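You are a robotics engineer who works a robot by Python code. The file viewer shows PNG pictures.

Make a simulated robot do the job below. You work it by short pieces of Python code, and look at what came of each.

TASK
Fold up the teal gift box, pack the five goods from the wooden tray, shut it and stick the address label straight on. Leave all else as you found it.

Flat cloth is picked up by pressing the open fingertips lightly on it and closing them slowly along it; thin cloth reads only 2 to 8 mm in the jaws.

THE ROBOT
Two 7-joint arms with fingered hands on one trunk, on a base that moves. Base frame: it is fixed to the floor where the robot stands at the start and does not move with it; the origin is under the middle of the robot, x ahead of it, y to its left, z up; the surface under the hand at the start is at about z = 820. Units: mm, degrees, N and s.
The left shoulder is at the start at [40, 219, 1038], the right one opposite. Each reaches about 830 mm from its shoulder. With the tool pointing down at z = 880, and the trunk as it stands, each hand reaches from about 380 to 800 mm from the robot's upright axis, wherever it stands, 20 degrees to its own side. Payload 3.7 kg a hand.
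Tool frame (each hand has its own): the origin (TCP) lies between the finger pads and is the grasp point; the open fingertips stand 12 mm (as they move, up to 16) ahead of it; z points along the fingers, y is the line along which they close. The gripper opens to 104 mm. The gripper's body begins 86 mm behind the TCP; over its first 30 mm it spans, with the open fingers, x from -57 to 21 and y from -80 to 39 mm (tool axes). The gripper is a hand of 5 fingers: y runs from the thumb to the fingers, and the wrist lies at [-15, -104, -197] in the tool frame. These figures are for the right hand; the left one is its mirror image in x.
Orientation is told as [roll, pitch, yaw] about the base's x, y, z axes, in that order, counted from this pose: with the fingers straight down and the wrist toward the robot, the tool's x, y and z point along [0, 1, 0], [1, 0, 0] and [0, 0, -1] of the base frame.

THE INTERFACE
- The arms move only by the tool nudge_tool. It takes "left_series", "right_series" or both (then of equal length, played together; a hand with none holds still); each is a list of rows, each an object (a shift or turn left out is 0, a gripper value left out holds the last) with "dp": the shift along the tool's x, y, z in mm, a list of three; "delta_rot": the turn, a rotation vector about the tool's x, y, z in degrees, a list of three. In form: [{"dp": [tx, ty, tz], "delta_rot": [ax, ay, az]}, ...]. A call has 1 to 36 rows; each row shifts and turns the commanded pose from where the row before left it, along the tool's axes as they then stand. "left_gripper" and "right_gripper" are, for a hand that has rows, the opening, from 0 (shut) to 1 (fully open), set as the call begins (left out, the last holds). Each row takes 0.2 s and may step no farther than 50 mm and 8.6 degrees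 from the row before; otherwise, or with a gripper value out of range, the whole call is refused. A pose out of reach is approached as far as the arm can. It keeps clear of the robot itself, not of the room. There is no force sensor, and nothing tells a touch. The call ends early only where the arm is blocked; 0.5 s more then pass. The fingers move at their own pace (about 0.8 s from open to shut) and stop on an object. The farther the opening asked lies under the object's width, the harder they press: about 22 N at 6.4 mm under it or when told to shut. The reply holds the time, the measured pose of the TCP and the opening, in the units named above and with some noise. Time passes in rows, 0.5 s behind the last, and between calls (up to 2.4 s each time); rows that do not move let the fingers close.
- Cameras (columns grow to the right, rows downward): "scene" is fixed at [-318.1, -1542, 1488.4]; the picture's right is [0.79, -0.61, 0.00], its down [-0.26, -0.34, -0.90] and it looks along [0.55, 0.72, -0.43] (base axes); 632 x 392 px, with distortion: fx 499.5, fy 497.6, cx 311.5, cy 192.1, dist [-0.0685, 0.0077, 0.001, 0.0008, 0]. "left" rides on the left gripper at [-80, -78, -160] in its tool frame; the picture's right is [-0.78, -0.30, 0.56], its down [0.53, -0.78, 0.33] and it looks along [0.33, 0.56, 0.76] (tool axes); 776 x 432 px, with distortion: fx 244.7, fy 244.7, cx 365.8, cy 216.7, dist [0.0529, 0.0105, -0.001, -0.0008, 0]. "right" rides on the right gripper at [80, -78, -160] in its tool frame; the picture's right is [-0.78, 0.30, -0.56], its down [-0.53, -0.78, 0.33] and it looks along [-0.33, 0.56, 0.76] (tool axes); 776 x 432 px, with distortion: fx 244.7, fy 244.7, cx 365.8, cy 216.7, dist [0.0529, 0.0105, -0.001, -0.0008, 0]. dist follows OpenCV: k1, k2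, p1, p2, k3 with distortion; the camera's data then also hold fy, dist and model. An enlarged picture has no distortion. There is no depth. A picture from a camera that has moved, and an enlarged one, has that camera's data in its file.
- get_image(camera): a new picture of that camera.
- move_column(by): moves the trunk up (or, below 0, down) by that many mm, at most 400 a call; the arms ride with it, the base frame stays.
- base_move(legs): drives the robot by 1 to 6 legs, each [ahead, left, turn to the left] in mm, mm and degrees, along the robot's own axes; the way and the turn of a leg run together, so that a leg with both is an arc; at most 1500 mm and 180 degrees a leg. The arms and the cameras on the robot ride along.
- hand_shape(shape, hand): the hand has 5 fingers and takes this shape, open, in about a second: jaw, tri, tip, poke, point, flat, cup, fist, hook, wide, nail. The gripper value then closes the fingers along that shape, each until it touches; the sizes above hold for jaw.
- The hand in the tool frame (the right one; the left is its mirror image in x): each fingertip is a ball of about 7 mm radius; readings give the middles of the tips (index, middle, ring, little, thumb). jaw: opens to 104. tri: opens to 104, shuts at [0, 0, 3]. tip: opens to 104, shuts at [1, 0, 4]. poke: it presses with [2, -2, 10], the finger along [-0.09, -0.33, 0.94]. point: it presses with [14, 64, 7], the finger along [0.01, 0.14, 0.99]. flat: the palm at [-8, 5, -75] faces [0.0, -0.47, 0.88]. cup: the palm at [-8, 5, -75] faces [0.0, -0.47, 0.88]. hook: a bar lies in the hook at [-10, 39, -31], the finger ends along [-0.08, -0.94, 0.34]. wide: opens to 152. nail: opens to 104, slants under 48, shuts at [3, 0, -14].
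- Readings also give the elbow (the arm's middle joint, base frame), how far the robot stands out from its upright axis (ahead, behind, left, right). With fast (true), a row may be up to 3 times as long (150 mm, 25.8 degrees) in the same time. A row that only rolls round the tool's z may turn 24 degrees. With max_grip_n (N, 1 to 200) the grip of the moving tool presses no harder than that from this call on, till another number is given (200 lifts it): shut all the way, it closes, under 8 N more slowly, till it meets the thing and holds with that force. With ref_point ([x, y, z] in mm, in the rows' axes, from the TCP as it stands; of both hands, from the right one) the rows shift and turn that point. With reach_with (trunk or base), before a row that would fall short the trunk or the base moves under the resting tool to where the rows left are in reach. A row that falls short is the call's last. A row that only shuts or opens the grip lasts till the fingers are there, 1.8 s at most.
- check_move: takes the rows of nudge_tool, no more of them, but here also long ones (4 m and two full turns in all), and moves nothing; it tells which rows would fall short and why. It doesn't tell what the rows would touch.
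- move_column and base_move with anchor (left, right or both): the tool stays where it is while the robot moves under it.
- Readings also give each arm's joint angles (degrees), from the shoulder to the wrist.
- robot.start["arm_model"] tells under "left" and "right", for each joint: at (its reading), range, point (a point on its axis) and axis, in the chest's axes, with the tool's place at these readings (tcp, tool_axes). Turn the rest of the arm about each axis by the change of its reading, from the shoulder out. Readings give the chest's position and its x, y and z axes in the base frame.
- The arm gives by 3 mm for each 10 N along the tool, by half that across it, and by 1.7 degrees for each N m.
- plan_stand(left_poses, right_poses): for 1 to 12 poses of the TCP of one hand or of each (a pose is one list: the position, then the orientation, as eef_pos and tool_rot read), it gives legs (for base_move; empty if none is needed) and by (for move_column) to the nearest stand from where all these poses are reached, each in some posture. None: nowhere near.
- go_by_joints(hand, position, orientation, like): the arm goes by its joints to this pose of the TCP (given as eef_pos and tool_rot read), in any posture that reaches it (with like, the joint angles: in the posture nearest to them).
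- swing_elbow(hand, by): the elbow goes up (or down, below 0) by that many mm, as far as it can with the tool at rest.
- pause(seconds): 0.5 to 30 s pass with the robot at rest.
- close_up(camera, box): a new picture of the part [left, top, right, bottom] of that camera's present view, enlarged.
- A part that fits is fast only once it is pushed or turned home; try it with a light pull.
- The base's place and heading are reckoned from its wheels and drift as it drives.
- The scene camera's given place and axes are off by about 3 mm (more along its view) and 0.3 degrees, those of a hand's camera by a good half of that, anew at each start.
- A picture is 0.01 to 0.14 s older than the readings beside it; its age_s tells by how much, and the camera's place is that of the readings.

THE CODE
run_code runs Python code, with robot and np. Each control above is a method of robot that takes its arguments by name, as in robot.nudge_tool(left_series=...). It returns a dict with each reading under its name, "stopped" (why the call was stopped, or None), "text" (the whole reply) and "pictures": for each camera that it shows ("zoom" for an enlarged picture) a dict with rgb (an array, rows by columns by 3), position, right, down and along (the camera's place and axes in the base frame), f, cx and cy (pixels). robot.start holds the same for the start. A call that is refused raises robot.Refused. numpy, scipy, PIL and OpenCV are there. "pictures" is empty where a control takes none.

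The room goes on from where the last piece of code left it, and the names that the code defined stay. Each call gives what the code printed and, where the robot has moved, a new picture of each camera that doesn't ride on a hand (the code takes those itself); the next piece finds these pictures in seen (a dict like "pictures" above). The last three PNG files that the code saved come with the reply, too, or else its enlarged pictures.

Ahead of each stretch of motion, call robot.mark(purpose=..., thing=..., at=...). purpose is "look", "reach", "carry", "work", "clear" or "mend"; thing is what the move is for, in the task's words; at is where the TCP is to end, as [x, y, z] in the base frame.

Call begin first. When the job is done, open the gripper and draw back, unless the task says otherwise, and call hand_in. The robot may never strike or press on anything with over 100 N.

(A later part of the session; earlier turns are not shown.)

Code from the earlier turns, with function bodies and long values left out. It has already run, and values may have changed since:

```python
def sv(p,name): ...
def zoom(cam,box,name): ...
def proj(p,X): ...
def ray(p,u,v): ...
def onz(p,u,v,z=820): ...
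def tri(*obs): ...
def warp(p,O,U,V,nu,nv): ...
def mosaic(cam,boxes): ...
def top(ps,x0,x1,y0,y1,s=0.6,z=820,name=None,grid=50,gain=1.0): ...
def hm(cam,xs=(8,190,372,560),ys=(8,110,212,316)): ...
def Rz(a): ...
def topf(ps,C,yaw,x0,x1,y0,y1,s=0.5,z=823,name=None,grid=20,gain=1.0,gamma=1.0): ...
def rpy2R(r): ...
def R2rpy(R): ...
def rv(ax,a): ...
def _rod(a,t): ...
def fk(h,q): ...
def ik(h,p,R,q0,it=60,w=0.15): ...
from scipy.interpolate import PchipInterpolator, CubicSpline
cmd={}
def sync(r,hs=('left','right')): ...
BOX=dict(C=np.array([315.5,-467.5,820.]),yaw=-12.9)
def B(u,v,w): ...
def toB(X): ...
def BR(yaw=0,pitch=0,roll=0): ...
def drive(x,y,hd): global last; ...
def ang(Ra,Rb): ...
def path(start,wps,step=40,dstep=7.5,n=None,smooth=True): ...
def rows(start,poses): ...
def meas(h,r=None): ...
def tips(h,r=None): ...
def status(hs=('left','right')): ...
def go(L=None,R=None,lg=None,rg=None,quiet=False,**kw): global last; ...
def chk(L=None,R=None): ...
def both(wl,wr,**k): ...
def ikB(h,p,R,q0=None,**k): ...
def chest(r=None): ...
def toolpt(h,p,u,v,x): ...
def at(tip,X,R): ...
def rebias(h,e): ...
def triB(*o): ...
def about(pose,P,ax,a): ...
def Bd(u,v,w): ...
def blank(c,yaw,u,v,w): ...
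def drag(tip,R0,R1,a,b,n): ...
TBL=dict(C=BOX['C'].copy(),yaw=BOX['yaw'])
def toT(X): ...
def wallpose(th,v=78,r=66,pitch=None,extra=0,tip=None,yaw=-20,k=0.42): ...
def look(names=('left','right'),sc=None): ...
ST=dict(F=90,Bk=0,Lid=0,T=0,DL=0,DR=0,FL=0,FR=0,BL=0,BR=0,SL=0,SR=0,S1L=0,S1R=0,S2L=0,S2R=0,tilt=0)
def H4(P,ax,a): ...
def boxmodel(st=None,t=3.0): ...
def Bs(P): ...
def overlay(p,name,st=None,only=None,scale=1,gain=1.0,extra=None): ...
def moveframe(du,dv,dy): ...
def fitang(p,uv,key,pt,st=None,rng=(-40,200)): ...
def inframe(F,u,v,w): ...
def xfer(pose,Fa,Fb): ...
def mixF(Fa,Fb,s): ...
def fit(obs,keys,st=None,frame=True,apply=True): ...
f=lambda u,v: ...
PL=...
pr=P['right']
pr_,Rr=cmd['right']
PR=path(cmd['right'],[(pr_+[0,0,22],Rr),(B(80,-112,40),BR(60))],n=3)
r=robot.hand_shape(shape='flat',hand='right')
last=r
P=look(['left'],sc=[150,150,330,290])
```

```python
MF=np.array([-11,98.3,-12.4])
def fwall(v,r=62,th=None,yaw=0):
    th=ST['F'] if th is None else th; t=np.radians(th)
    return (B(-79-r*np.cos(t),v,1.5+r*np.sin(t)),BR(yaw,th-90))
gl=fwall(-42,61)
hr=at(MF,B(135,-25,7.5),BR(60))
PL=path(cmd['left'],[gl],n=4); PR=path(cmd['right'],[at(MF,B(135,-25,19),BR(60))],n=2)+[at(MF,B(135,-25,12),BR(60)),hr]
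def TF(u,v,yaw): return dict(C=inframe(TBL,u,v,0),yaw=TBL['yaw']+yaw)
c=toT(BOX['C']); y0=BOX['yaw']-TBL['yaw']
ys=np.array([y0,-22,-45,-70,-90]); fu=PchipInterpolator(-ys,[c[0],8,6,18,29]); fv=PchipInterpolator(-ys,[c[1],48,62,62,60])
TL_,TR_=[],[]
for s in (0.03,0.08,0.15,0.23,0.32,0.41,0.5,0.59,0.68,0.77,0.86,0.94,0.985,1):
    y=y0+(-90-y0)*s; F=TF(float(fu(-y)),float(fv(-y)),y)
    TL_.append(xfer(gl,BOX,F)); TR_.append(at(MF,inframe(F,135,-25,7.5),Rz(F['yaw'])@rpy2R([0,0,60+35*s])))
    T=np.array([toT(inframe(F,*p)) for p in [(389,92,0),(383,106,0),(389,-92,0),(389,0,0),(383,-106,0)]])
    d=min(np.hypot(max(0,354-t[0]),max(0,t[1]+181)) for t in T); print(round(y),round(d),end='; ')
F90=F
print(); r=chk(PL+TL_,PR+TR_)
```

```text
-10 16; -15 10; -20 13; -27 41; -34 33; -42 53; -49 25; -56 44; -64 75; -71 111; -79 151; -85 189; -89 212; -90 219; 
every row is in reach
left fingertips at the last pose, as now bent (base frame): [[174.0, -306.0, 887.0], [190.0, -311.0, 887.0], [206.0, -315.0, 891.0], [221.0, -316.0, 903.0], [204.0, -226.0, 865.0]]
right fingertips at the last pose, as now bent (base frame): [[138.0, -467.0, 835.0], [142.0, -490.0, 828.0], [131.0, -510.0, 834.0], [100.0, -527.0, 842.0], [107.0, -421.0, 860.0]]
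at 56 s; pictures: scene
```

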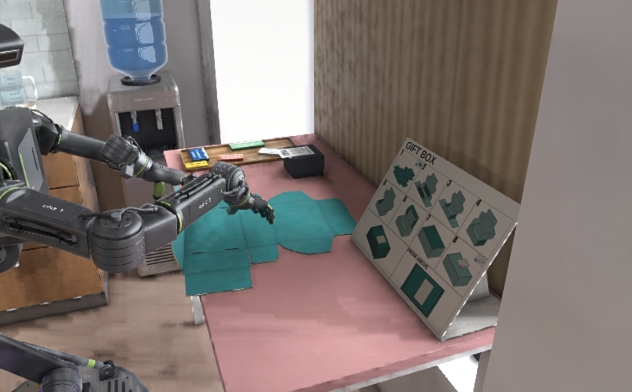

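```python
ys=np.array([y0,-18,-45,-70,-90]); fu=PchipInterpolator(-ys,[c[0],4,0,15,29]); fv=PchipInterpolator(-ys,[c[1],62,78,72,60])
TL_,TR_=[],[]
M0=boxmodel()
def dense(P): 
    P=np.vstack([P,P[:1]]); return np.vstack([np.linspace(P[i],P[i+1],12) for i in range(len(P)-1)])
allp=np.vstack([dense(M0[k]) for k in ('T','DL','DR','S2L','BL','BR')])
for s in (0.015,0.05,0.1,0.16,0.23,0.32,0.41,0.5,0.59,0.68,0.77,0.86,0.94,0.985,1):
    y=y0+(-90-y0)*s; F=TF(float(fu(-y)),float(fv(-y)),y)
    TL_.append(xfer(gl,BOX,F)); TR_.append(at(MF,inframe(F,135,-25,7.5),Rz(F['yaw'])@rpy2R([0,0,60+35*s])))
    T=toT(F['C']+allp@Rz(F['yaw']).T)
    print(round(y),np.hypot(np.maximum(0,354-T[:,0]),np.maximum(0,T[:,1]+181)).min().round(),np.hypot(np.maximum(0,333-T[:,0]),np.maximum(0,242-T[:,1])).min().round(),end='; ')
F90=F
print(); r=chk(PL+TL_,PR+TR_)
if 'fall short' not in r['text']:
    robot.mark(purpose='reach',thing='teal gift box (turn it on the table)',at=gl[0].tolist())
    go(PL,PR)
    go([gl],None,lg=0,max_grip_n=14)
    P=look(['left','right'])
```

```text
-9 19.0 94.0; -12 26.0 86.0; -16 31.0 82.0; -21 30.0 96.0; -27 40.0 115.0; -34 48.0 107.0; -42 47.0 84.0; -49 38.0 69.0; -56 49.0 72.0; -64 79.0 71.0; -71 84.0 62.0; -79 94.0 59.0; -85 118.0 83.0; -89 133.0 103.0; -90 138.0 110.0; 
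left hand would fall short: row 9 (row 9: joint 4 at its end (1 is at the shoulder); short by 13.0 mm and 5.0 degrees; another posture of the arm reaches the last pose; with reach_with the robot looks for a place from which the rows are in reach)
left fingertips at the last pose, as now bent (base frame): [[173.0, -306.0, 887.0], [190.0, -311.0, 887.0], [205.0, -315.0, 891.0], [221.0, -316.0, 903.0], [204.0, -226.0, 865.0]]
right fingertips at the last pose, as now bent (base frame): [[138.0, -467.0, 835.0], [141.0, -490.0, 828.0], [131.0, -510.0, 834.0], [100.0, -527.0, 842.0], [107.0, -421.0, 860.0]]
at 56 s; pictures: scene
```

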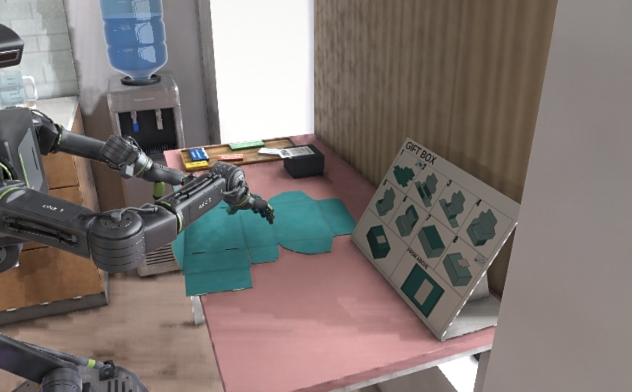

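```python
gl=(fwall(-42,61)[0],BR(0,-8)); PL=path(cmd['left'],[gl],n=4)
fu=PchipInterpolator(-ys,[c[0],13,10,18,29])
TL_,TR_=[],[]
for s in (0.015,0.05,0.1,0.16,0.23,0.32,0.41,0.5,0.59,0.68,0.77,0.86,0.94,0.985,1):
    y=y0+(-90-y0)*s; F=TF(float(fu(-y)),float(fv(-y)),y)
    TL_.append(xfer(gl,BOX,F)); TR_.append(at(MF,inframe(F,135,-25,7.5),Rz(F['yaw'])@rpy2R([0,0,60+35*s])))
    T=toT(F['C']+allp@Rz(F['yaw']).T)
    print(round(y),np.hypot(np.maximum(0,354-T[:,0]),np.maximum(0,T[:,1]+181)).min().round(),end='; ')
F90=F
print(); r=chk(PL+TL_,PR+TR_)
if 'fall short' not in r['text']:
    robot.mark(purpose='reach',thing='teal gift box (turn it on the table)',at=gl[0].tolist())
    go(PL,PR)
    go([gl],None,lg=0,max_grip_n=14)
    P=look(['left','right'])
```

```text
-9 19.0; -12 25.0; -16 30.0; -21 23.0; -27 31.0; -34 40.0; -42 41.0; -49 32.0; -56 41.0; -64 74.0; -71 82.0; -79 93.0; -85 118.0; -89 133.0; -90 138.0; 
every row is in reach
left fingertips at the last pose, as now bent (base frame): [[173.0, -307.0, 882.0], [189.0, -312.0, 881.0], [205.0, -316.0, 885.0], [220.0, -318.0, 898.0], [204.0, -225.0, 870.0]]
right fingertips at the last pose, as now bent (base frame): [[138.0, -466.0, 835.0], [142.0, -490.0, 828.0], [131.0, -510.0, 834.0], [100.0, -527.0, 842.0], [107.0, -421.0, 860.0]]
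left B [-93.3 -43.7  60.1] err [ 1.5 -1.7 -0.3] rpy [ 0.1 -7.6  0.3] aerr 0.5 w 70.0 q [  58.   13.  -70.  124.   20. -111.   74.]
   index [-49.4 -48.7  62.1] mid [-48.9 -32.6  62.2] thumb [-136.6  -44.1   51. ] | tool [-5.2, 43.8, 3.8] [-0.1, -44.1, 3.3]
right B [  77.3 -105.    -4.7] err [ 0.9 -0.4  0.2] rpy [-0.2 -0.1 60. ] aerr 0.2 w 0.0 q [ 76.  37. -83.  82.  85. -50. -10.]
   index [115.1 -15.9  18.9] mid [139.9 -19.1  14.3] thumb [ 70.2 -36.2  42.6] | tool [11.6, 96.1, -23.5] [40.3, 56.1, -47.3]
left B [-93.3 -43.4  60.3] err [ 1.5 -1.4 -0.1] rpy [-0.  -7.7  0.4] aerr 0.5 w 6.3 q [  58.   13.  -70.  124.   20. -111.   74.]
   index [-94.7 -49.6  57.5] mid [-94.2 -33.2  59.6] thumb [-109.   -44.8   56.8] | tool [-6.2, -1.8, 2.6] [-1.3, -16.1, 1.4]
at 61 s; pictures: scene, left.png, right.png
```

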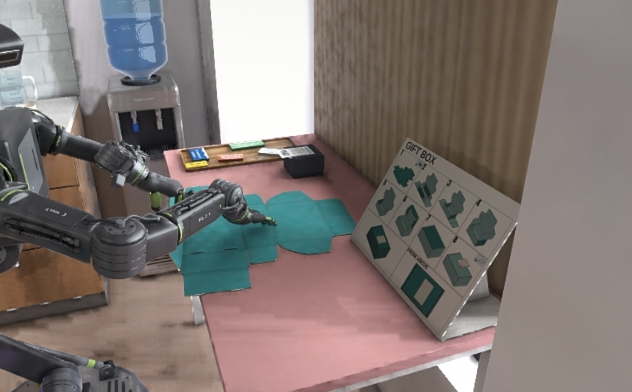

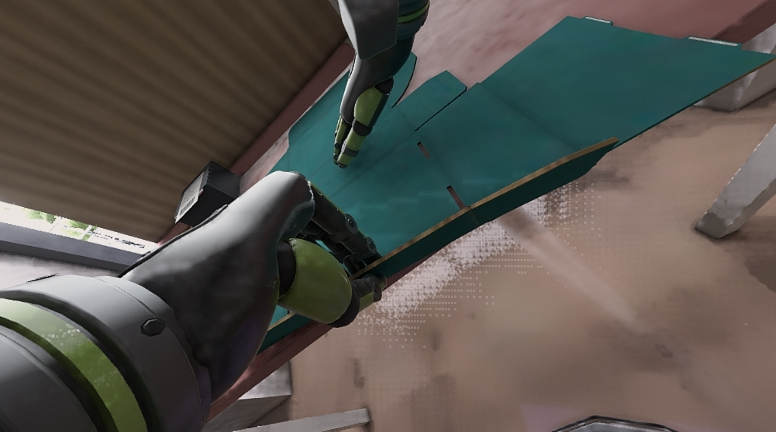

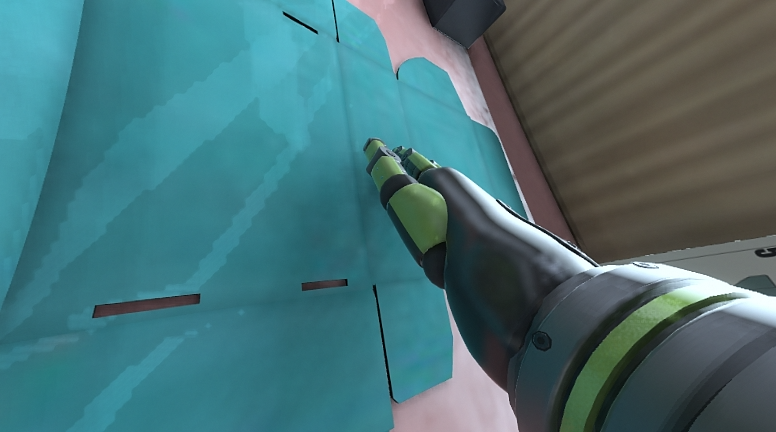

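```python
print(last['right_fingertips'])
MF=np.array(last['right_fingertips'][1])
_=fit([(P['right'],(147,306),'slotR-1',None),(P['right'],(325,285),'slotR1',None),(P['right'],(300,23),'slotL1',None)],[])
gl=cmd['left']
c=toT(BOX['C']); y0=BOX['yaw']-TBL['yaw']; print(c,y0)
ys=np.array([y0,-18,-45,-70,-90]); fu=PchipInterpolator(-ys,[c[0],8,6,16,29]); fv=PchipInterpolator(-ys,[c[1],62,78,72,60])
tp=tips('right')[1]
TL_,TR_=[gl],[at(MF,B(tp[0],tp[1],7),BR(60))]
for s in (0.015,0.05,0.1,0.16,0.23,0.32,0.41,0.5,0.59,0.68,0.77,0.86,0.94,0.985,1):
    y=y0+(-90-y0)*s; F=TF(float(fu(-y)),float(fv(-y)),y)
    TL_.append(xfer(gl,BOX,F)); TR_.append(at(MF,inframe(F,tp[0],tp[1],7),Rz(F['yaw'])@rpy2R([0,0,60+35*s])))
F90=F
r=chk(TL_,TR_)
if 'fall short' not in r['text']:
    robot.mark(purpose='carry',thing='teal gift box (turn it on the table)',at=TL_[-1][0].tolist())
    go(TL_,TR_,quiet=True); BOX.update(F90); status()
    P=look(['left','right'])
    overlay(P['right'],'right.png',scale=1.5);overlay(P['left'],'left.png',scale=1.5)
```

```text
[[11.6, 96.1, -23.5], [-11.5, 105.7, -18.8], [-33.5, 97.0, -24.4], [-55.2, 75.6, -35.0], [40.3, 56.1, -47.3]]
frame [-0.9 -0.7  0.4] {} res mm [ 0.5  0.1 -0.7  0.4  0.3 -0.5]
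[24.1 -3.5  0. ] -7.4984555605070256
every row is in reach
left fingertips at the last pose, as now bent (base frame): [[188.0, -264.0, 877.0], [203.0, -269.0, 878.0], [219.0, -275.0, 878.0], [222.0, -317.0, 897.0], [196.0, -252.0, 876.0]]
right fingertips at the last pose, as now bent (base frame): [[140.0, -471.0, 832.0], [145.0, -496.0, 827.0], [131.0, -516.0, 832.0], [106.0, -533.0, 844.0], [107.0, -435.0, 855.0]]
left B [-94.1 -40.7  60.6] err [ 0.1 -0.1  0.2] rpy [-0.3 -8.5 -0. ] aerr 0.7 w 0.3 q [ 60.  49. -53.  93. 107. -76. -53.]
   index [-93.7 -47.7  58.1] mid [-97.4 -29.7  58.6] thumb [-109.8  -43.6   56.9] | tool [-7.0, 0.0, 2.6] [-2.9, -16.1, 1.4]
right B [ 135.8 -125.7  -12.1] err [-2.5  0.3 -0.3] rpy [-0.  -0.3 94.7] aerr 0.4 w 0.0 q [ 66.  36. -86. 132.  31. -93.  86.]
   index [116.4 -31.   11.9] mid [137.9 -18.8   8.4] thumb [ 91.1 -73.4  35.5] | tool [11.6, 96.1, -23.5] [40.3, 56.1, -47.3]
at 65 s; pictures: scene, right.png, left.png
```

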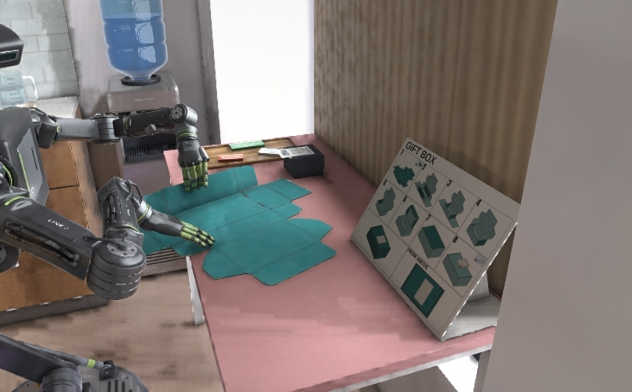

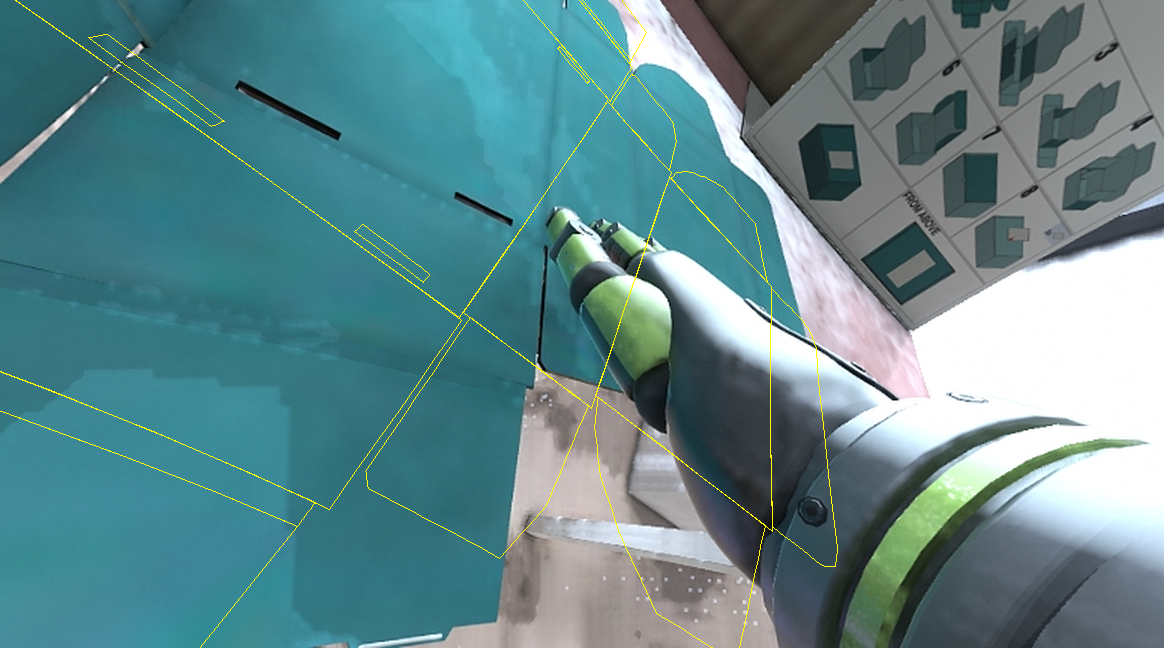

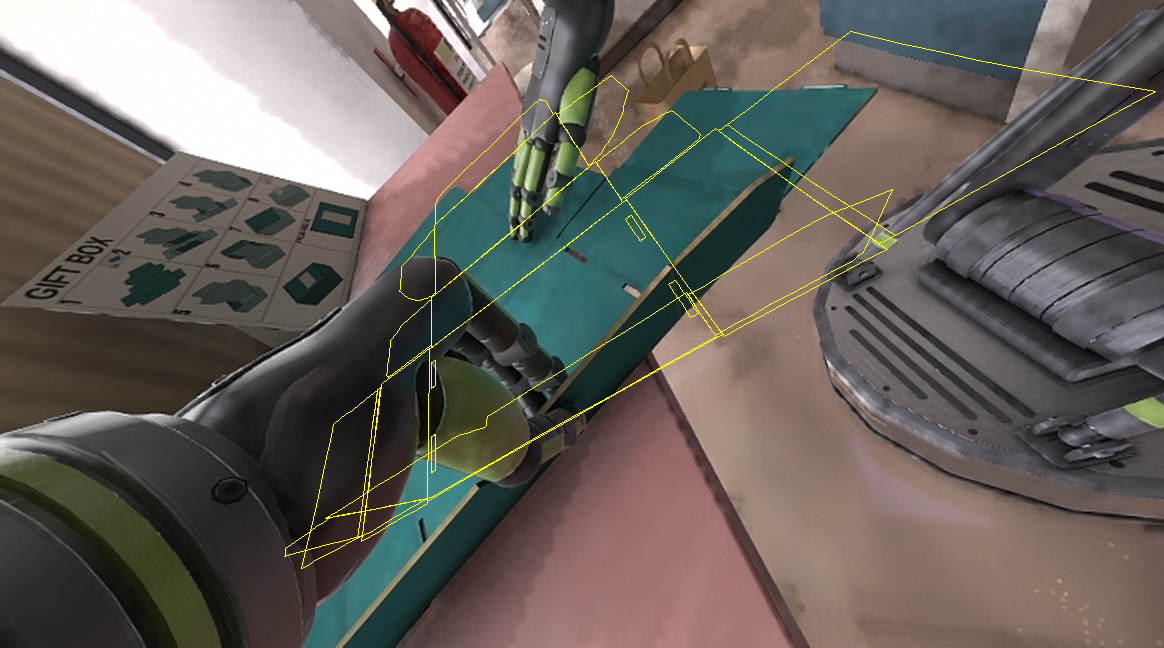

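```python
pr=P['right']
_=fit([(pr,f(288,110),'slotR-1',None),(pr,f(484,209),'slotR1',None),(pr,f(533,388),'SR',2),(pr,f(497,623),'S2R',2)],[])
print(toT(BOX['C']),BOX['yaw']-TBL['yaw']); status()
overlay(P['right'],'right.png',scale=1.5);overlay(P['left'],'left.png',scale=1.5)
z=zoom('left',[300,100,440,200],'z1.png')
```

```text
frame [-25.2  31.1  21.5] {} res mm [ 0.   0.6 -0.2  0.1  0.2 -0.8 -0.3  0.2]
[60.1 85.2  0. ] -68.49613750861928
left B [-90.4 -41.5  60.6] err [ 0.1 -0.2  0.2] rpy [ -0.3  -8.5 -21.5] aerr 0.7 w 0.3 q [ 60.  49. -53.  93. 107. -76. -53.]
   index [-92.6 -48.1  58.1] mid [-89.5 -30.   58.6] thumb [-106.1  -38.4   56.9] | tool [-7.0, 0.0, 2.6] [-2.9, -16.1, 1.4]
right B [  92.3 -204.9  -12.1] err [-2.2  1.2 -0.3] rpy [ 0.  -0.3 73.2] aerr 0.4 w 0.0 q [ 66.  36. -86. 132.  31. -93.  86.]
   index [ 108.9 -109.7   11.9] mid [ 133.5 -106.2    8.4] thumb [  69.8 -139.8   35.5] | tool [11.6, 96.1, -23.5] [40.3, 56.1, -47.3]
at 65 s; pictures: right.png, left.png, z1.png
```

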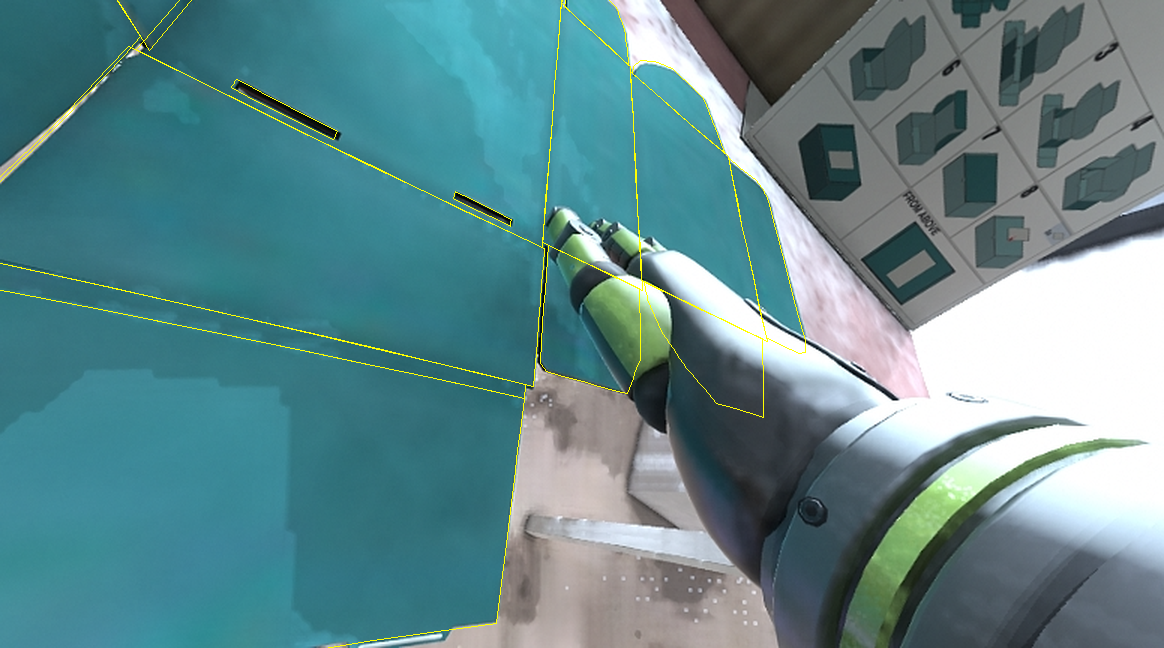

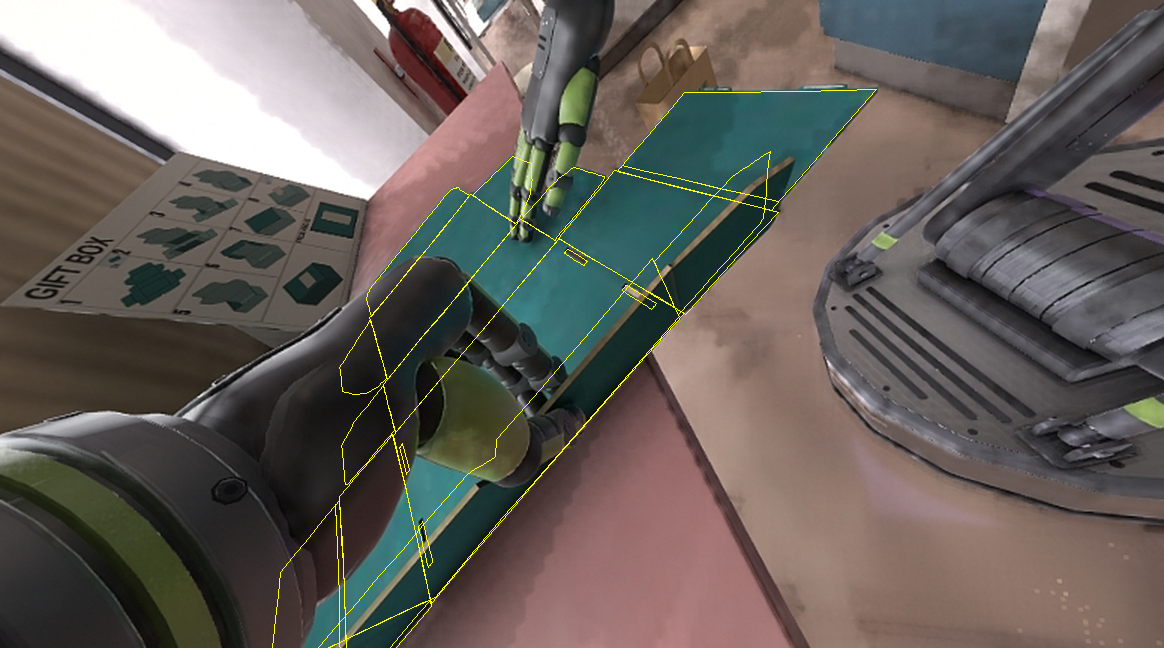

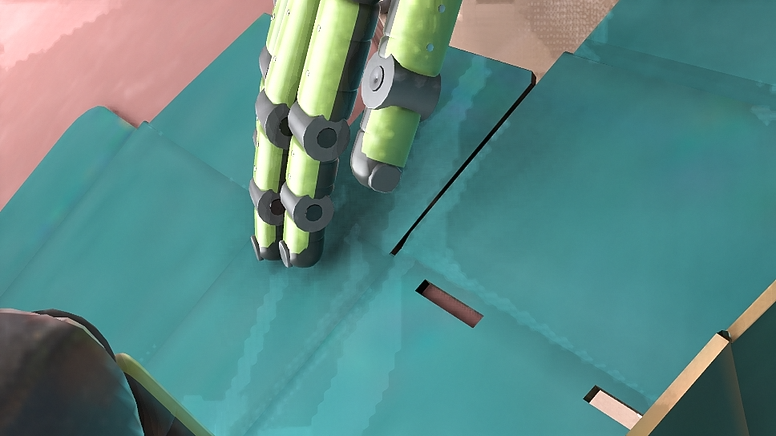

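```python
gl=cmd['left']
PR=path(cmd['right'],[at(MF,B(134,-80,20),BR(73)),at(MF,B(135,-15,18),BR(73))],n=3)+[at(MF,B(135,-10,8),BR(73)),at(MF,B(135,-10,1),BR(73))]
robot.mark(purpose='reach',thing='teal gift box (turn it on the table)',at=PR[-1][0].tolist())
go(None,PR); print(last['right_fingertips'])
z=zoom('left',[260,100,400,200],'z1.png')
```

```text
right B [  91.8 -107.2  -15.3] err [-1.3  0.6  2.5] rpy [ 0.  -1.  72.7] aerr 1.0 w 0.0 q [ 69.  27. -84. 110.  34. -84.  78.]
   index [109.2 -12.4   9.9] mid [134.5  -7.9   8.7] thumb [ 69.7 -42.4  33. ] | tool [11.6, 96.1, -23.5] [40.3, 56.1, -47.3]
[[11.6, 96.1, -23.5], [-11.3, 107.9, -22.1], [-33.5, 97.0, -24.4], [-55.2, 75.6, -35.0], [40.3, 56.1, -47.3]]
at 67 s; pictures: scene, z1.png
```

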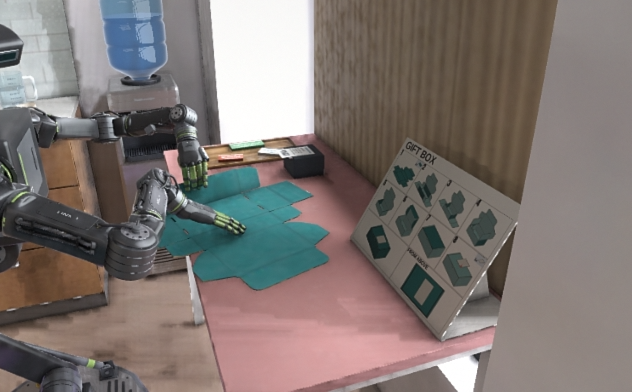

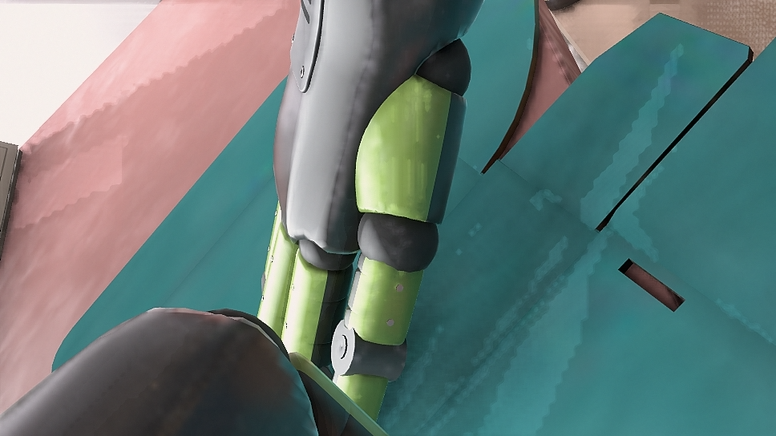

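```python
FT=TF(4,60,-78); hr=cmd['right']; gl=cmd['left']
PL,PR=[],[]
for s in (0.1,0.3,0.55,0.8,0.95,1):
    F=mixF(BOX,FT,s); q=xfer(gl,BOX,F); PL.append((q[0],Rz(-(F['yaw']-BOX['yaw'])*1.5)@q[1])); PR.append(xfer(hr,BOX,F))
r=chk(PL,PR)
if 'fall short' not in r['text']:
    robot.mark(purpose='carry',thing='teal gift box (turn it on the table)',at=PL[-1][0].tolist())
    go(PL,PR,quiet=True); BOX.update(FT); status()
    P=look(['left','right'])
    overlay(P['right'],'right.png',scale=1.5);overlay(P['left'],'left.png',scale=1.5)
```

```text
every row is in reach
left fingertips at the last pose, as now bent (base frame): [[141.0, -266.0, 876.0], [158.0, -267.0, 878.0], [173.0, -274.0, 878.0], [180.0, -314.0, 897.0], [148.0, -253.0, 875.0]]
right fingertips at the last pose, as now bent (base frame): [[158.0, -469.0, 826.0], [161.0, -494.0, 824.0], [142.0, -511.0, 826.0], [114.0, -523.0, 838.0], [132.0, -427.0, 849.0]]
left B [-91.4 -42.   60. ] err [-0.9 -0.7 -0.4] rpy [-0.4 -8.4 -7.6] aerr 0.6 w 0.3 q [ 58.  55. -54. 107. 104. -68. -42.]
   index [-94.2 -47.8  57.7] mid [-92.7 -30.4  57.7] thumb [-106.7  -40.5   56. ] | tool [-6.1, -2.4, 2.0] [-0.5, -15.8, 1.7]
right B [  91.9 -105.   -16.3] err [-1.2  2.7  1.5] rpy [ 0.1 -1.3 73.1] aerr 1.3 w 0.0 q [  65.   27.  -86.  125.   29. -101.   94.]
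   index [108.6 -10.2   9.4] mid [134.   -6.5   7.5] thumb [ 69.4 -40.6  32.3] | tool [11.6, 96.1, -23.5] [40.3, 56.1, -47.3]
at 68 s; pictures: scene, right.png, left.png
```

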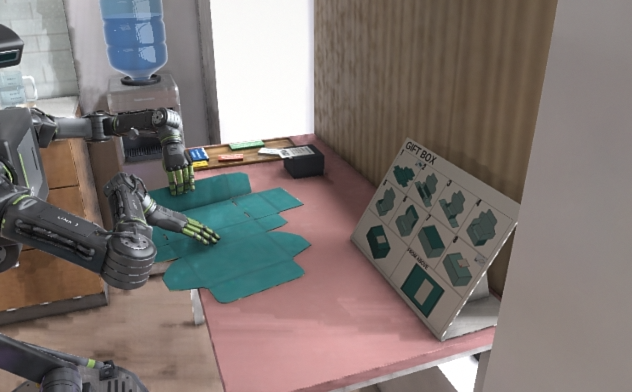

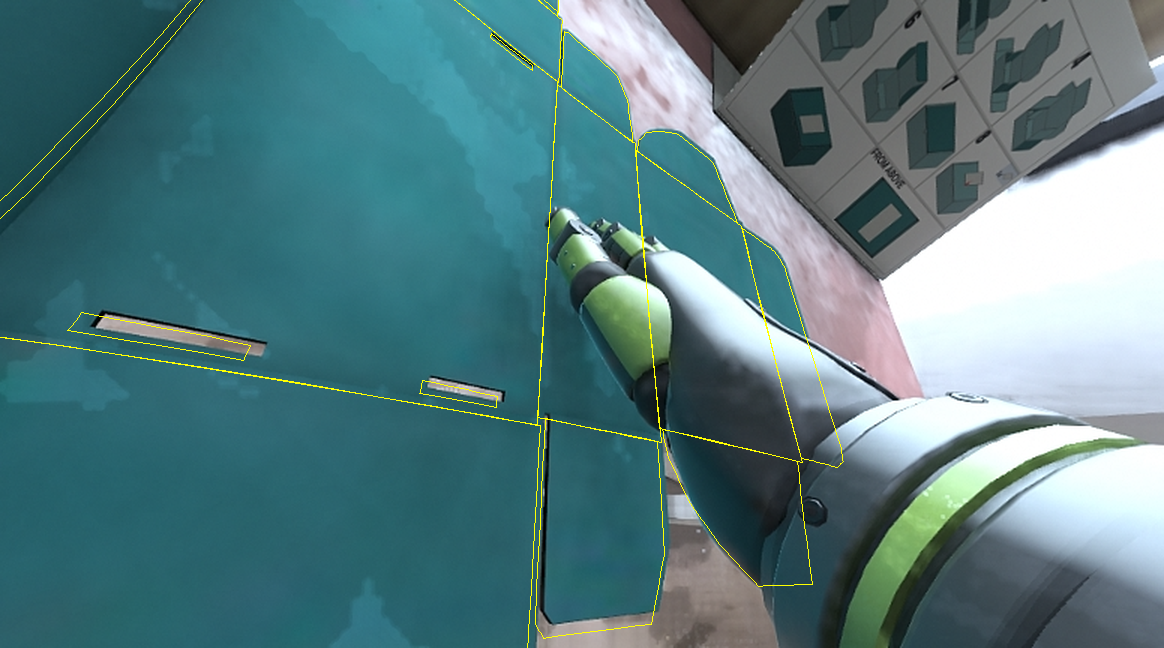

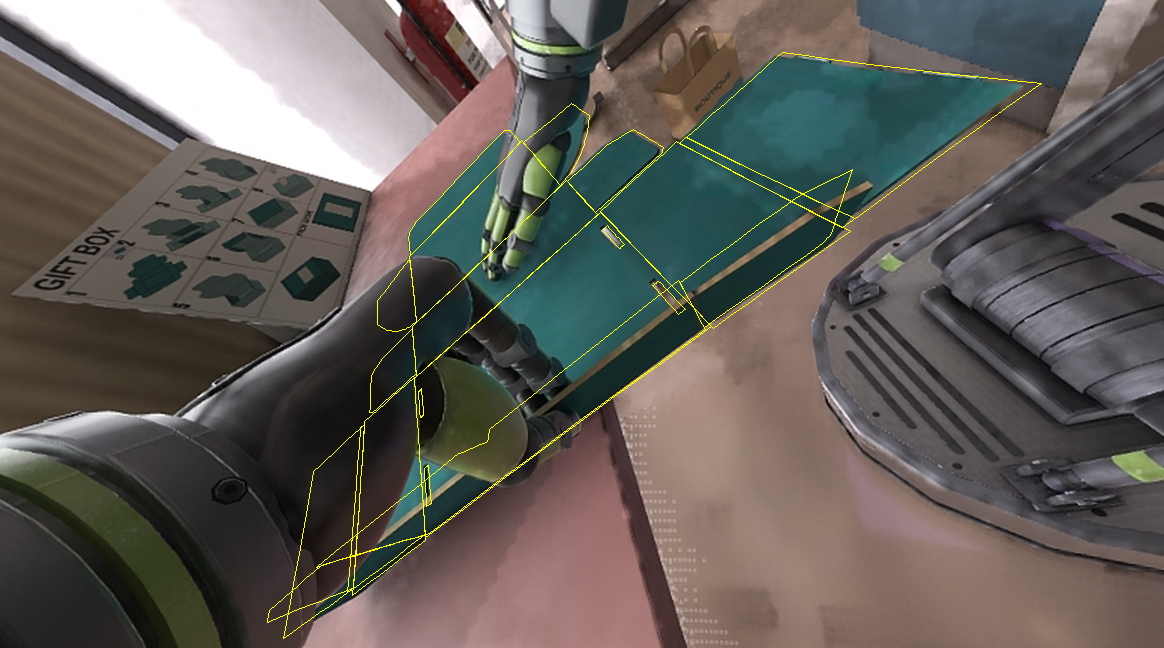

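```python
pr=P['right'];pl_=P['left']
_=fit([(pr,f(180,334),'slotR-1',None),(pr,f(466,390),'slotR1',None),(pr,f(511,52),'slotL1',None),(pl_,f(611,236),'slotR1',None),(pl_,f(783,55),'S2R',2)],[])
print(toT(BOX['C']),BOX['yaw']-TBL['yaw'])
fT=np.array([0,0.8,0.6]);mT=np.array([0,-0.6,0.8]);TT_=np.array([np.cross(fT,mT),fT,mT]).T
def pushpose(th,v=-106,r=72,gam=15,beta=0,n=-9):
    t=np.radians(th);g=np.radians(gam);b=np.radians(beta)
    er=np.array([np.cos(t),0,np.sin(t)]);ni=np.array([-np.sin(t),0,np.cos(t)]);ev=np.array([0,1.,0])
    d=np.cos(b)*ev-np.sin(b)*er; fW=np.cos(g)*d+np.sin(g)*ni; mW=np.cos(g)*ni-np.sin(g)*d
    R=Rz(BOX['yaw'])@np.array([np.cross(fW,mW),fW,mW]).T@TT_.T
    return at(MF,B(*(np.array([79,v,1.5])+r*er+n*ni)),R)
def showarm(h,S,q=None,every=1):
    q=q if q is not None else last[h+'_joint angles']
    for i,(p,R) in enumerate(S):
        q,e,pts=ikB(h,p,R,q,it=30)
        if i%every==0 or i==len(S)-1: print(i,toB(p).round(),q.round(),round(e,1),'elbow',toT(B(*pts[3])).round(),'wrist',toT(B(*pts[5])).round())
    return q
def Rp(th,gam,beta=0): return pushpose(th,gam=gam,beta=beta)[1]
pre=pushpose(0,v=-125,n=-28,beta=10)
W=[at(MF,B(140,-40,45),cmd['right'][1]),at(MF,B(185,-150,80),Rp(115,25)),at(MF,B(200,-215,50),Rp(55,20,5)),at(MF,B(175,-215,-15),Rp(15,15,10)),at(MF,B(155,-170,-28),Rp(0,15,10)),pre]
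PR=path(cmd['right'],W)
FOLD=[pushpose(t,v=v_,beta=b,gam=g) for t,v_,b,g in ((0,-108,10,15),(8,-108,10,15),(16,-104,10,15),(24,-96,10,15),(32,-88,10,15),(40,-80,10,15))]+[pushpose(t,v=-78,beta=10-10*(t-40)/100,gam=15+10*(t-40)/100) for t in range(48,141,8)]
print(len(PR),len(FOLD)); r=chk(None,PR); r=chk(None,PR+FOLD)
_=showarm('right',PR+FOLD,every=3)
```

```text
frame [ 0.7  1.4 -0.1] {} res mm [-1.   0.1 -1.3  0.6  1.7 -0.   0.2  1.2 -1.9 -1.3]
[ 5.5 59.6  0. ] -78.0522501857323
27 18
right hand would fall short: row 4, 5, 6, 7, 8, 9, 10, 11, 12, 13, 14, 15, 16, 17, 18, 19, 20, 21 (row 4: joint 4 at its end (1 is at the shoulder); short by 17.0 mm and 7.0 degrees; another posture of the arm reaches the last pose; with reach_with the robot looks for a place from which the rows are in reach)
right fingertips at the last pose, as now bent (base frame): [[35.0, -524.0, 792.0], [44.0, -500.0, 790.0], [32.0, -479.0, 791.0], [6.0, -459.0, 788.0], [-9.0, -556.0, 785.0]]
right hand would fall short: row 3, 4, 5, 6, 7, 8, 9, 10, 11, 12, 13, 14, 15, 16, 17, 18, 19, 20 (row 3: joint 4 at its end (1 is at the shoulder); short by 17.0 mm and 7.0 degrees; the last pose is in reach with the trunk moved by 50.0 mm; with reach_with the robot looks for a place from which the rows are in reach)
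right fingertips at the last pose, as now bent (base frame): [[92.0, -372.0, 896.0], [102.0, -389.0, 880.0], [90.0, -404.0, 865.0], [65.0, -422.0, 855.0], [49.0, -357.0, 926.0]]
0 [  97. -131.   19.] [  93.   27. -107.  132.   47.  -90.  113.] 0.0 elbow [-159. -348.  290.] wrist [-208.  -68.  217.]
3 [ 111. -179.   49.] [ 82.  52. -96. 142.  35. -79. 111.] 69.9 elbow [-243. -456.  246.] wrist [-223. -165.  221.]
6 [ 128. -216.   63.] [ 59.  83. -86. 142.  21. -40. 109.] 145.2 elbow [-404. -529.  250.] wrist [-248. -292.  174.]
9 [ 143. -247.   72.] [ 108.   99. -145.  142.  -48.   -5.  170.] 67.7 elbow [-484. -530.  252.] wrist [-294. -335.  142.]
12 [ 154. -276.   83.] [ 37.  94. -97. 139.  57.  34.  74.] 0.0 elbow [-458. -533.  280.] wrist [-341. -344.   89.]
15 [ 164. -302.   91.] [ 18.  89. -90. 133.  51.  54.  87.] 0.0 elbow [-446. -532.  255.] wrist [-372. -347.   39.]
18 [ 173. -309.   93.] [  7.  80. -85. 127.  50.  67. 100.] 0.0 elbow [-443. -525.  204.] wrist [-391. -327.   -6.]
21 [ 184. -306.   67.] [  1.  68. -81. 118.  50.  76. 117.] 0.0 elbow [-448. -503.  143.] wrist [-401. -297.  -61.]
24 [ 185. -283.   34.] [  3.  55. -83. 108.  55.  83. 132.] 0.0 elbow [-441. -465.   80.] wrist [-393. -245. -108.]
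27 [ 178. -196.   49.] [ 18.  48. -87. 107.  67.  79. 134.] 0.0 elbow [-383. -442.   64.] wrist [-313. -205.  -95.]
30 [ 150. -184.   86.] [ 20.  57. -83. 117.  68.  61. 115.] 0.0 elbow [-386. -472.  100.] wrist [-295. -231.  -40.]
33 [ 110. -167.  106.] [ 21.  61. -76. 126.  76.  41.  90.] 0.0 elbow [-386. -484.  119.] wrist [-276. -232.   16.]
36 [  68. -170.  105.] [ 21.  61. -70. 134.  99.  27.  48.] 0.0 elbow [-386. -485.  121.] wrist [-276. -220.   61.]
39 [  31. -173.   88.] [  56.   58. -103.  140.  133.   39.    7.] 0.0 elbow [-303. -478.  173.] wrist [-277. -195.  102.]
42 [   6. -176.   59.] [  85.   42. -128.  142.  154.   58.  -11.] 23.1 elbow [-207. -420.  246.] wrist [-271. -159.  129.]
44 [  -4. -177.   37.] [ 106.   17. -144.  142.  162.   72.   -2.] 37.3 elbow [-150. -304.  345.] wrist [-272. -127.  145.]
at 68 s; pictures: scene
```

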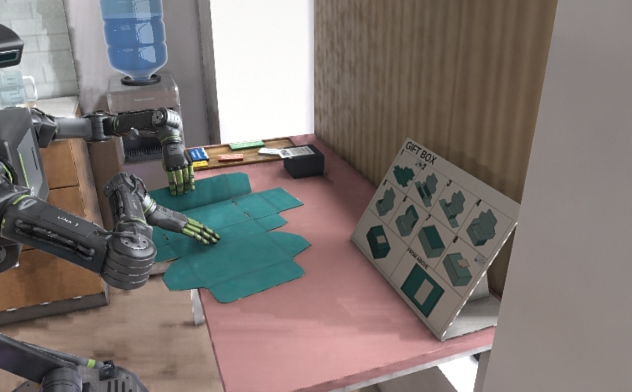

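```python
for uv in [(866,58),(1044,130),(676,135),(740,100),(655,95),(815,320)]:
    X=onz(pl_,*f(*uv),0); print(uv,toT(X)[:2].round())
print('robot',toT([*last['robot x, y, heading'][:2],820]),last['stands out'])
z=zoom('left',[400,0,776,210],'z1.png')
z=zoom('scene',[0,100,330,392],'z2.png')
```

```text
(866, 58) [ -850. -1005.]
(1044, 130) [-847. -472.]
(676, 135) [ -351. -1292.]
(740, 100) [ -581. -1223.]
(655, 95) [ -387. -1663.]
(815, 320) [-321. -272.]
robot [-488.6    2.     0. ] [521.0, 382.0, 547.0, 405.0]
at 68 s; pictures: z1.png, z2.png
```

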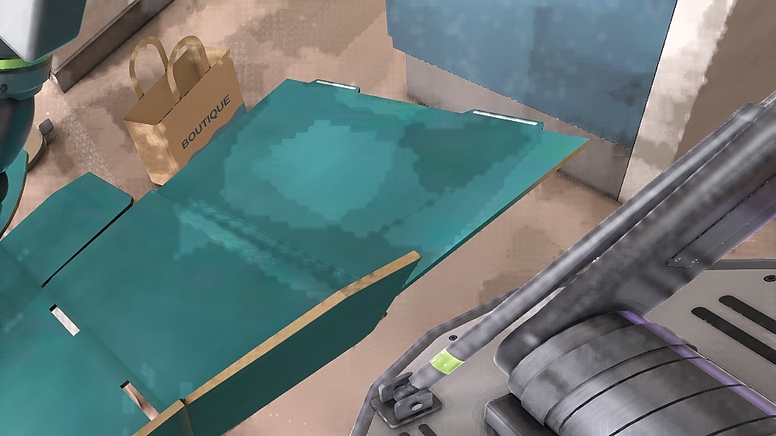

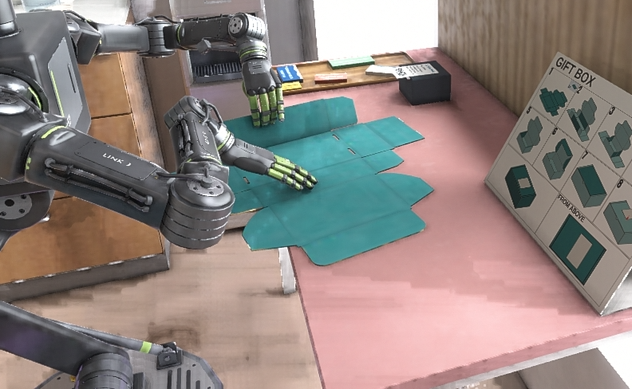

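```python
for uv in [(405,92),(620,202)]: print(toT(onz(z if False else zoom('left',[400,0,776,210],'z1.png'),*uv,0))[:2].round())
def trystand(h,S,du,dv,dh,q=None,dyaw=0,verbose=False):
    c,A=chest(); c=c+Rz(TBL['yaw'])@[du,dv,dh]; A=Rz(dyaw)@A
    q=np.array(q if q is not None else last[h+'_joint angles']); E=[];Q=[]
    for p,R in S:
        q,e,pts=ik(h,A.T@(p-c),A.T@R,q,it=30); E.append(e);Q.append(q)
    Q=np.array(Q); print((du,dv,dh),h,'maxerr %.0f'%max(E),'at',int(np.argmax(E)),'min',Q.min(0).round(),'max',Q.max(0).round())
    return Q
for d in [(0,0,110),(-50,0,60),(-60,0,100),(-120,0,0)]:
    trystand('right',PR+FOLD,*d); trystand('left',[(B(-55,-20,13),BR(0))],*d)
```

```text
[-846. -993.]
[-843. -459.]
(0, 0, 110) right maxerr 0 at 6 min [ -36.   29. -121.   73.  -18.  -92.  -33.] max [ 63.  74. -18. 141. 153.  95. 149.]
(0, 0, 110) left maxerr 0 at 0 min [ 50.  43. -66.  95.  82. -56. -37.] max [ 50.  43. -66.  95.  82. -56. -37.]
(-50, 0, 60) right maxerr 0 at 44 min [ -25.   29. -134.   84.    0.  -89.  -17.] max [ 88.  77. -22. 139. 161.  89. 145.]
(-50, 0, 60) left maxerr 0 at 0 min [ 58.  38. -64.  86.  88. -63. -40.] max [ 58.  38. -64.  86.  88. -63. -40.]
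(-60, 0, 100) right maxerr 0 at 36 min [ -14.   29. -129.   70.    4.  -87.  -20.] max [ 78.  71. -35. 133. 157.  93. 151.]
(-60, 0, 100) left maxerr 0 at 0 min [ 55.  35. -64.  79.  87. -61. -46.] max [ 55.  35. -64.  79.  87. -61. -46.]
(-120, 0, 0) right maxerr 18 at 44 min [  21.   18. -145.   90.   42.  -87.    5.] max [113.  81. -72. 131. 162.  81. 144.]
(-120, 0, 0) left maxerr 0 at 0 min [ 69.  29. -62.  67.  93. -72. -48.] max [ 69.  29. -62.  67.  93. -72. -48.]
at 68 s; pictures: z1.png
```

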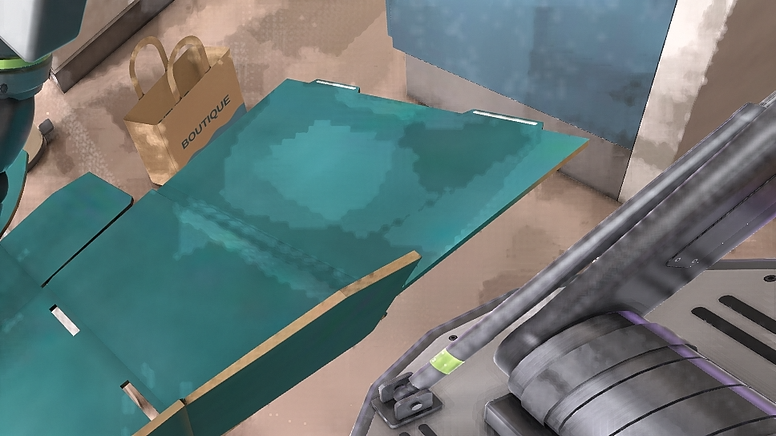

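```python
hold=(B(-60,-24,24),BR(0,1.5))
robot.mark(purpose='reach',thing='teal gift box: base, to hold it',at=B(-60,-24,8).tolist())
PL=[cmd['left'],cmd['left']]+path(cmd['left'],[(B(-72,-32,50),BR(-2,-3)),(B(-60,-24,32),BR(0,1.5))],n=3)
PR=[at(MF,B(136,-14,20),cmd['right'][1]),at(MF,B(140,-30,45),cmd['right'][1])]
go(PL,PR,lg=1.0,max_grip_n=200)
r=robot.move_column(by=110,anchor='both'); last=r; print(r['stopped'],r['stands out'],r['trunk travel left (down, up)']); status(); sync(r)
PR=path(cmd['right'],W[1:])
r=chk(None,PR); r=chk(None,PR+FOLD)
P=look(['left'])
```

```text
left B [-59.3 -23.7  31.6] err [ 0.7  0.3 -0.4] rpy [-0.1  1.5  0.4] aerr 0.4 w 103.1 q [ 62.  46. -62. 105.  88. -70. -25.]
   index [ -2.2 -28.9  27.2] mid [ -1.2 -12.4  26.1] thumb [-120.3  -24.2   32.6] | tool [-5.5, 57.1, 2.9] [-0.1, -61.0, 0.6]
right B [  96.8 -130.5   24.9] err [-1.3 -2.8 -1.3] rpy [-0.  -0.1 73.1] aerr 0.1 w 0.0 q [  68.   28.  -82.  131.   36. -107.   95.]
   index [113.8 -35.3  48.6] mid [138.  -32.7  44. ] thumb [ 74.6 -65.2  72.3] | tool [11.6, 96.1, -23.5] [40.3, 56.1, -47.3]
None [517.0, 311.0, 504.0, 417.0] [-445.0, 26.0]
left B [-60.6 -24.4  29.3] err [-0.6 -0.4 -2.7] rpy [-0.1  1.7  0.1] aerr 0.2 w 93.1 q [ 52.  44. -67.  98.  82. -58. -34.]
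   index [ -3.6 -29.9  24.7] mid [ -2.5 -13.4  23.6] thumb [-116.7  -24.7   28.4] | tool [-5.5, 57.1, 2.9] [-0.2, -56.0, 2.6]
right B [  96.5 -129.8   24.8] err [-1.7 -2.  -1.4] rpy [-0.  -0.1 73.1] aerr 0.1 w 0.0 q [ 58.  29. -93. 123.  20. -95.  97.]
   index [113.4 -34.5  48.5] mid [137.6 -31.9  43.9] thumb [ 74.3 -64.4  72.2] | tool [11.6, 96.1, -23.5] [40.3, 56.1, -47.3]
every row is in reach
right fingertips at the last pose, as now bent (base frame): [[36.0, -526.0, 793.0], [45.0, -502.0, 794.0], [33.0, -481.0, 793.0], [7.0, -461.0, 789.0], [-7.0, -558.0, 786.0]]
every row is in reach
right fingertips at the last pose, as now bent (base frame): [[93.0, -373.0, 897.0], [103.0, -389.0, 879.0], [91.0, -406.0, 866.0], [66.0, -424.0, 856.0], [51.0, -359.0, 927.0]]
at 73 s; pictures: scene, left.png
```

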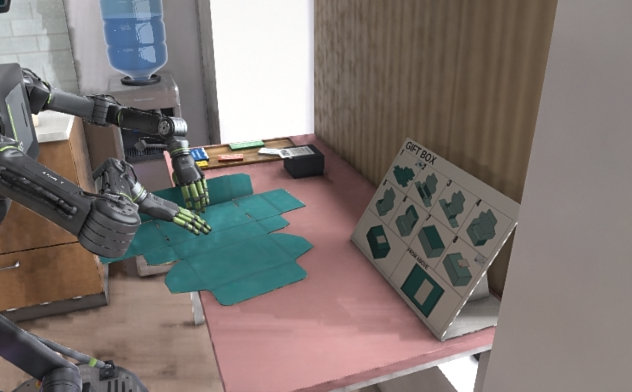

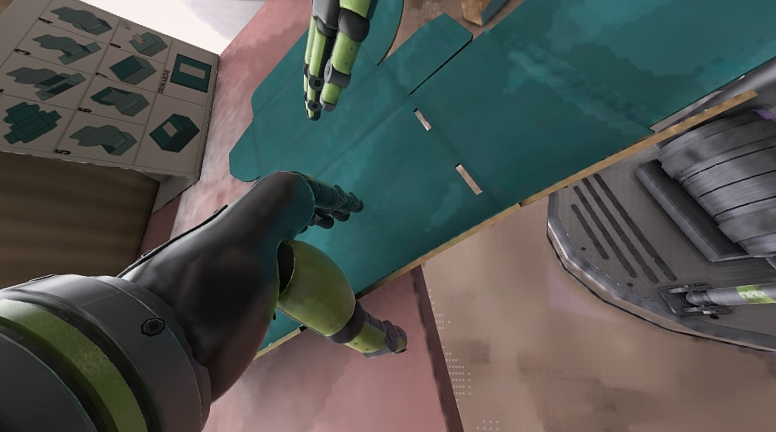

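```python
robot.mark(purpose='reach',thing='teal gift box: back wall',at=PR[-1][0].tolist())
PL=path(cmd['left'],[(B(-60,-24,7),BR(0,2))],n=5)
go(PL,PR)
print(tips('right'))
P=look(['left','right'],sc=[120,170,330,320])
overlay(P['left'],'left.png',scale=1.5)
```

```text
left B [-58.7 -22.3  15.3] err [1.3 1.7 8.3] rpy [0.2 0.9 0.3] aerr 1.1 w 92.8 q [ 51.  43. -67.  96.  82. -56. -36.]
   index [ -1.6 -27.5  11.5] mid [  1.  -10.9  11.9] thumb [-114.7  -22.7   13.6] | tool [-5.5, 57.1, 2.9] [-0.2, -56.0, 2.6]
right B [ 177.8 -212.7   30.6] err [-0.4  0.   0.3] rpy [180.   21.5  99.8] aerr 0.4 w 0.0 q [-11.  23. -42.  72.  26.  75. 168.]
   index [ 175.5 -131.1  -26.5] mid [ 151.9 -123.8  -26.7] thumb [ 211.6 -171.5  -34. ] | tool [11.6, 96.1, -23.5] [40.3, 56.1, -47.3]
[[ 175.5 -131.1  -26.5]
 [ 151.9 -123.8  -26.7]
 [ 131.  -138.2  -27.7]
 [ 113.6 -165.4  -29.7]
 [ 211.6 -171.5  -34. ]]
at 81 s; pictures: scene, right.png, z3.png, left.png
```

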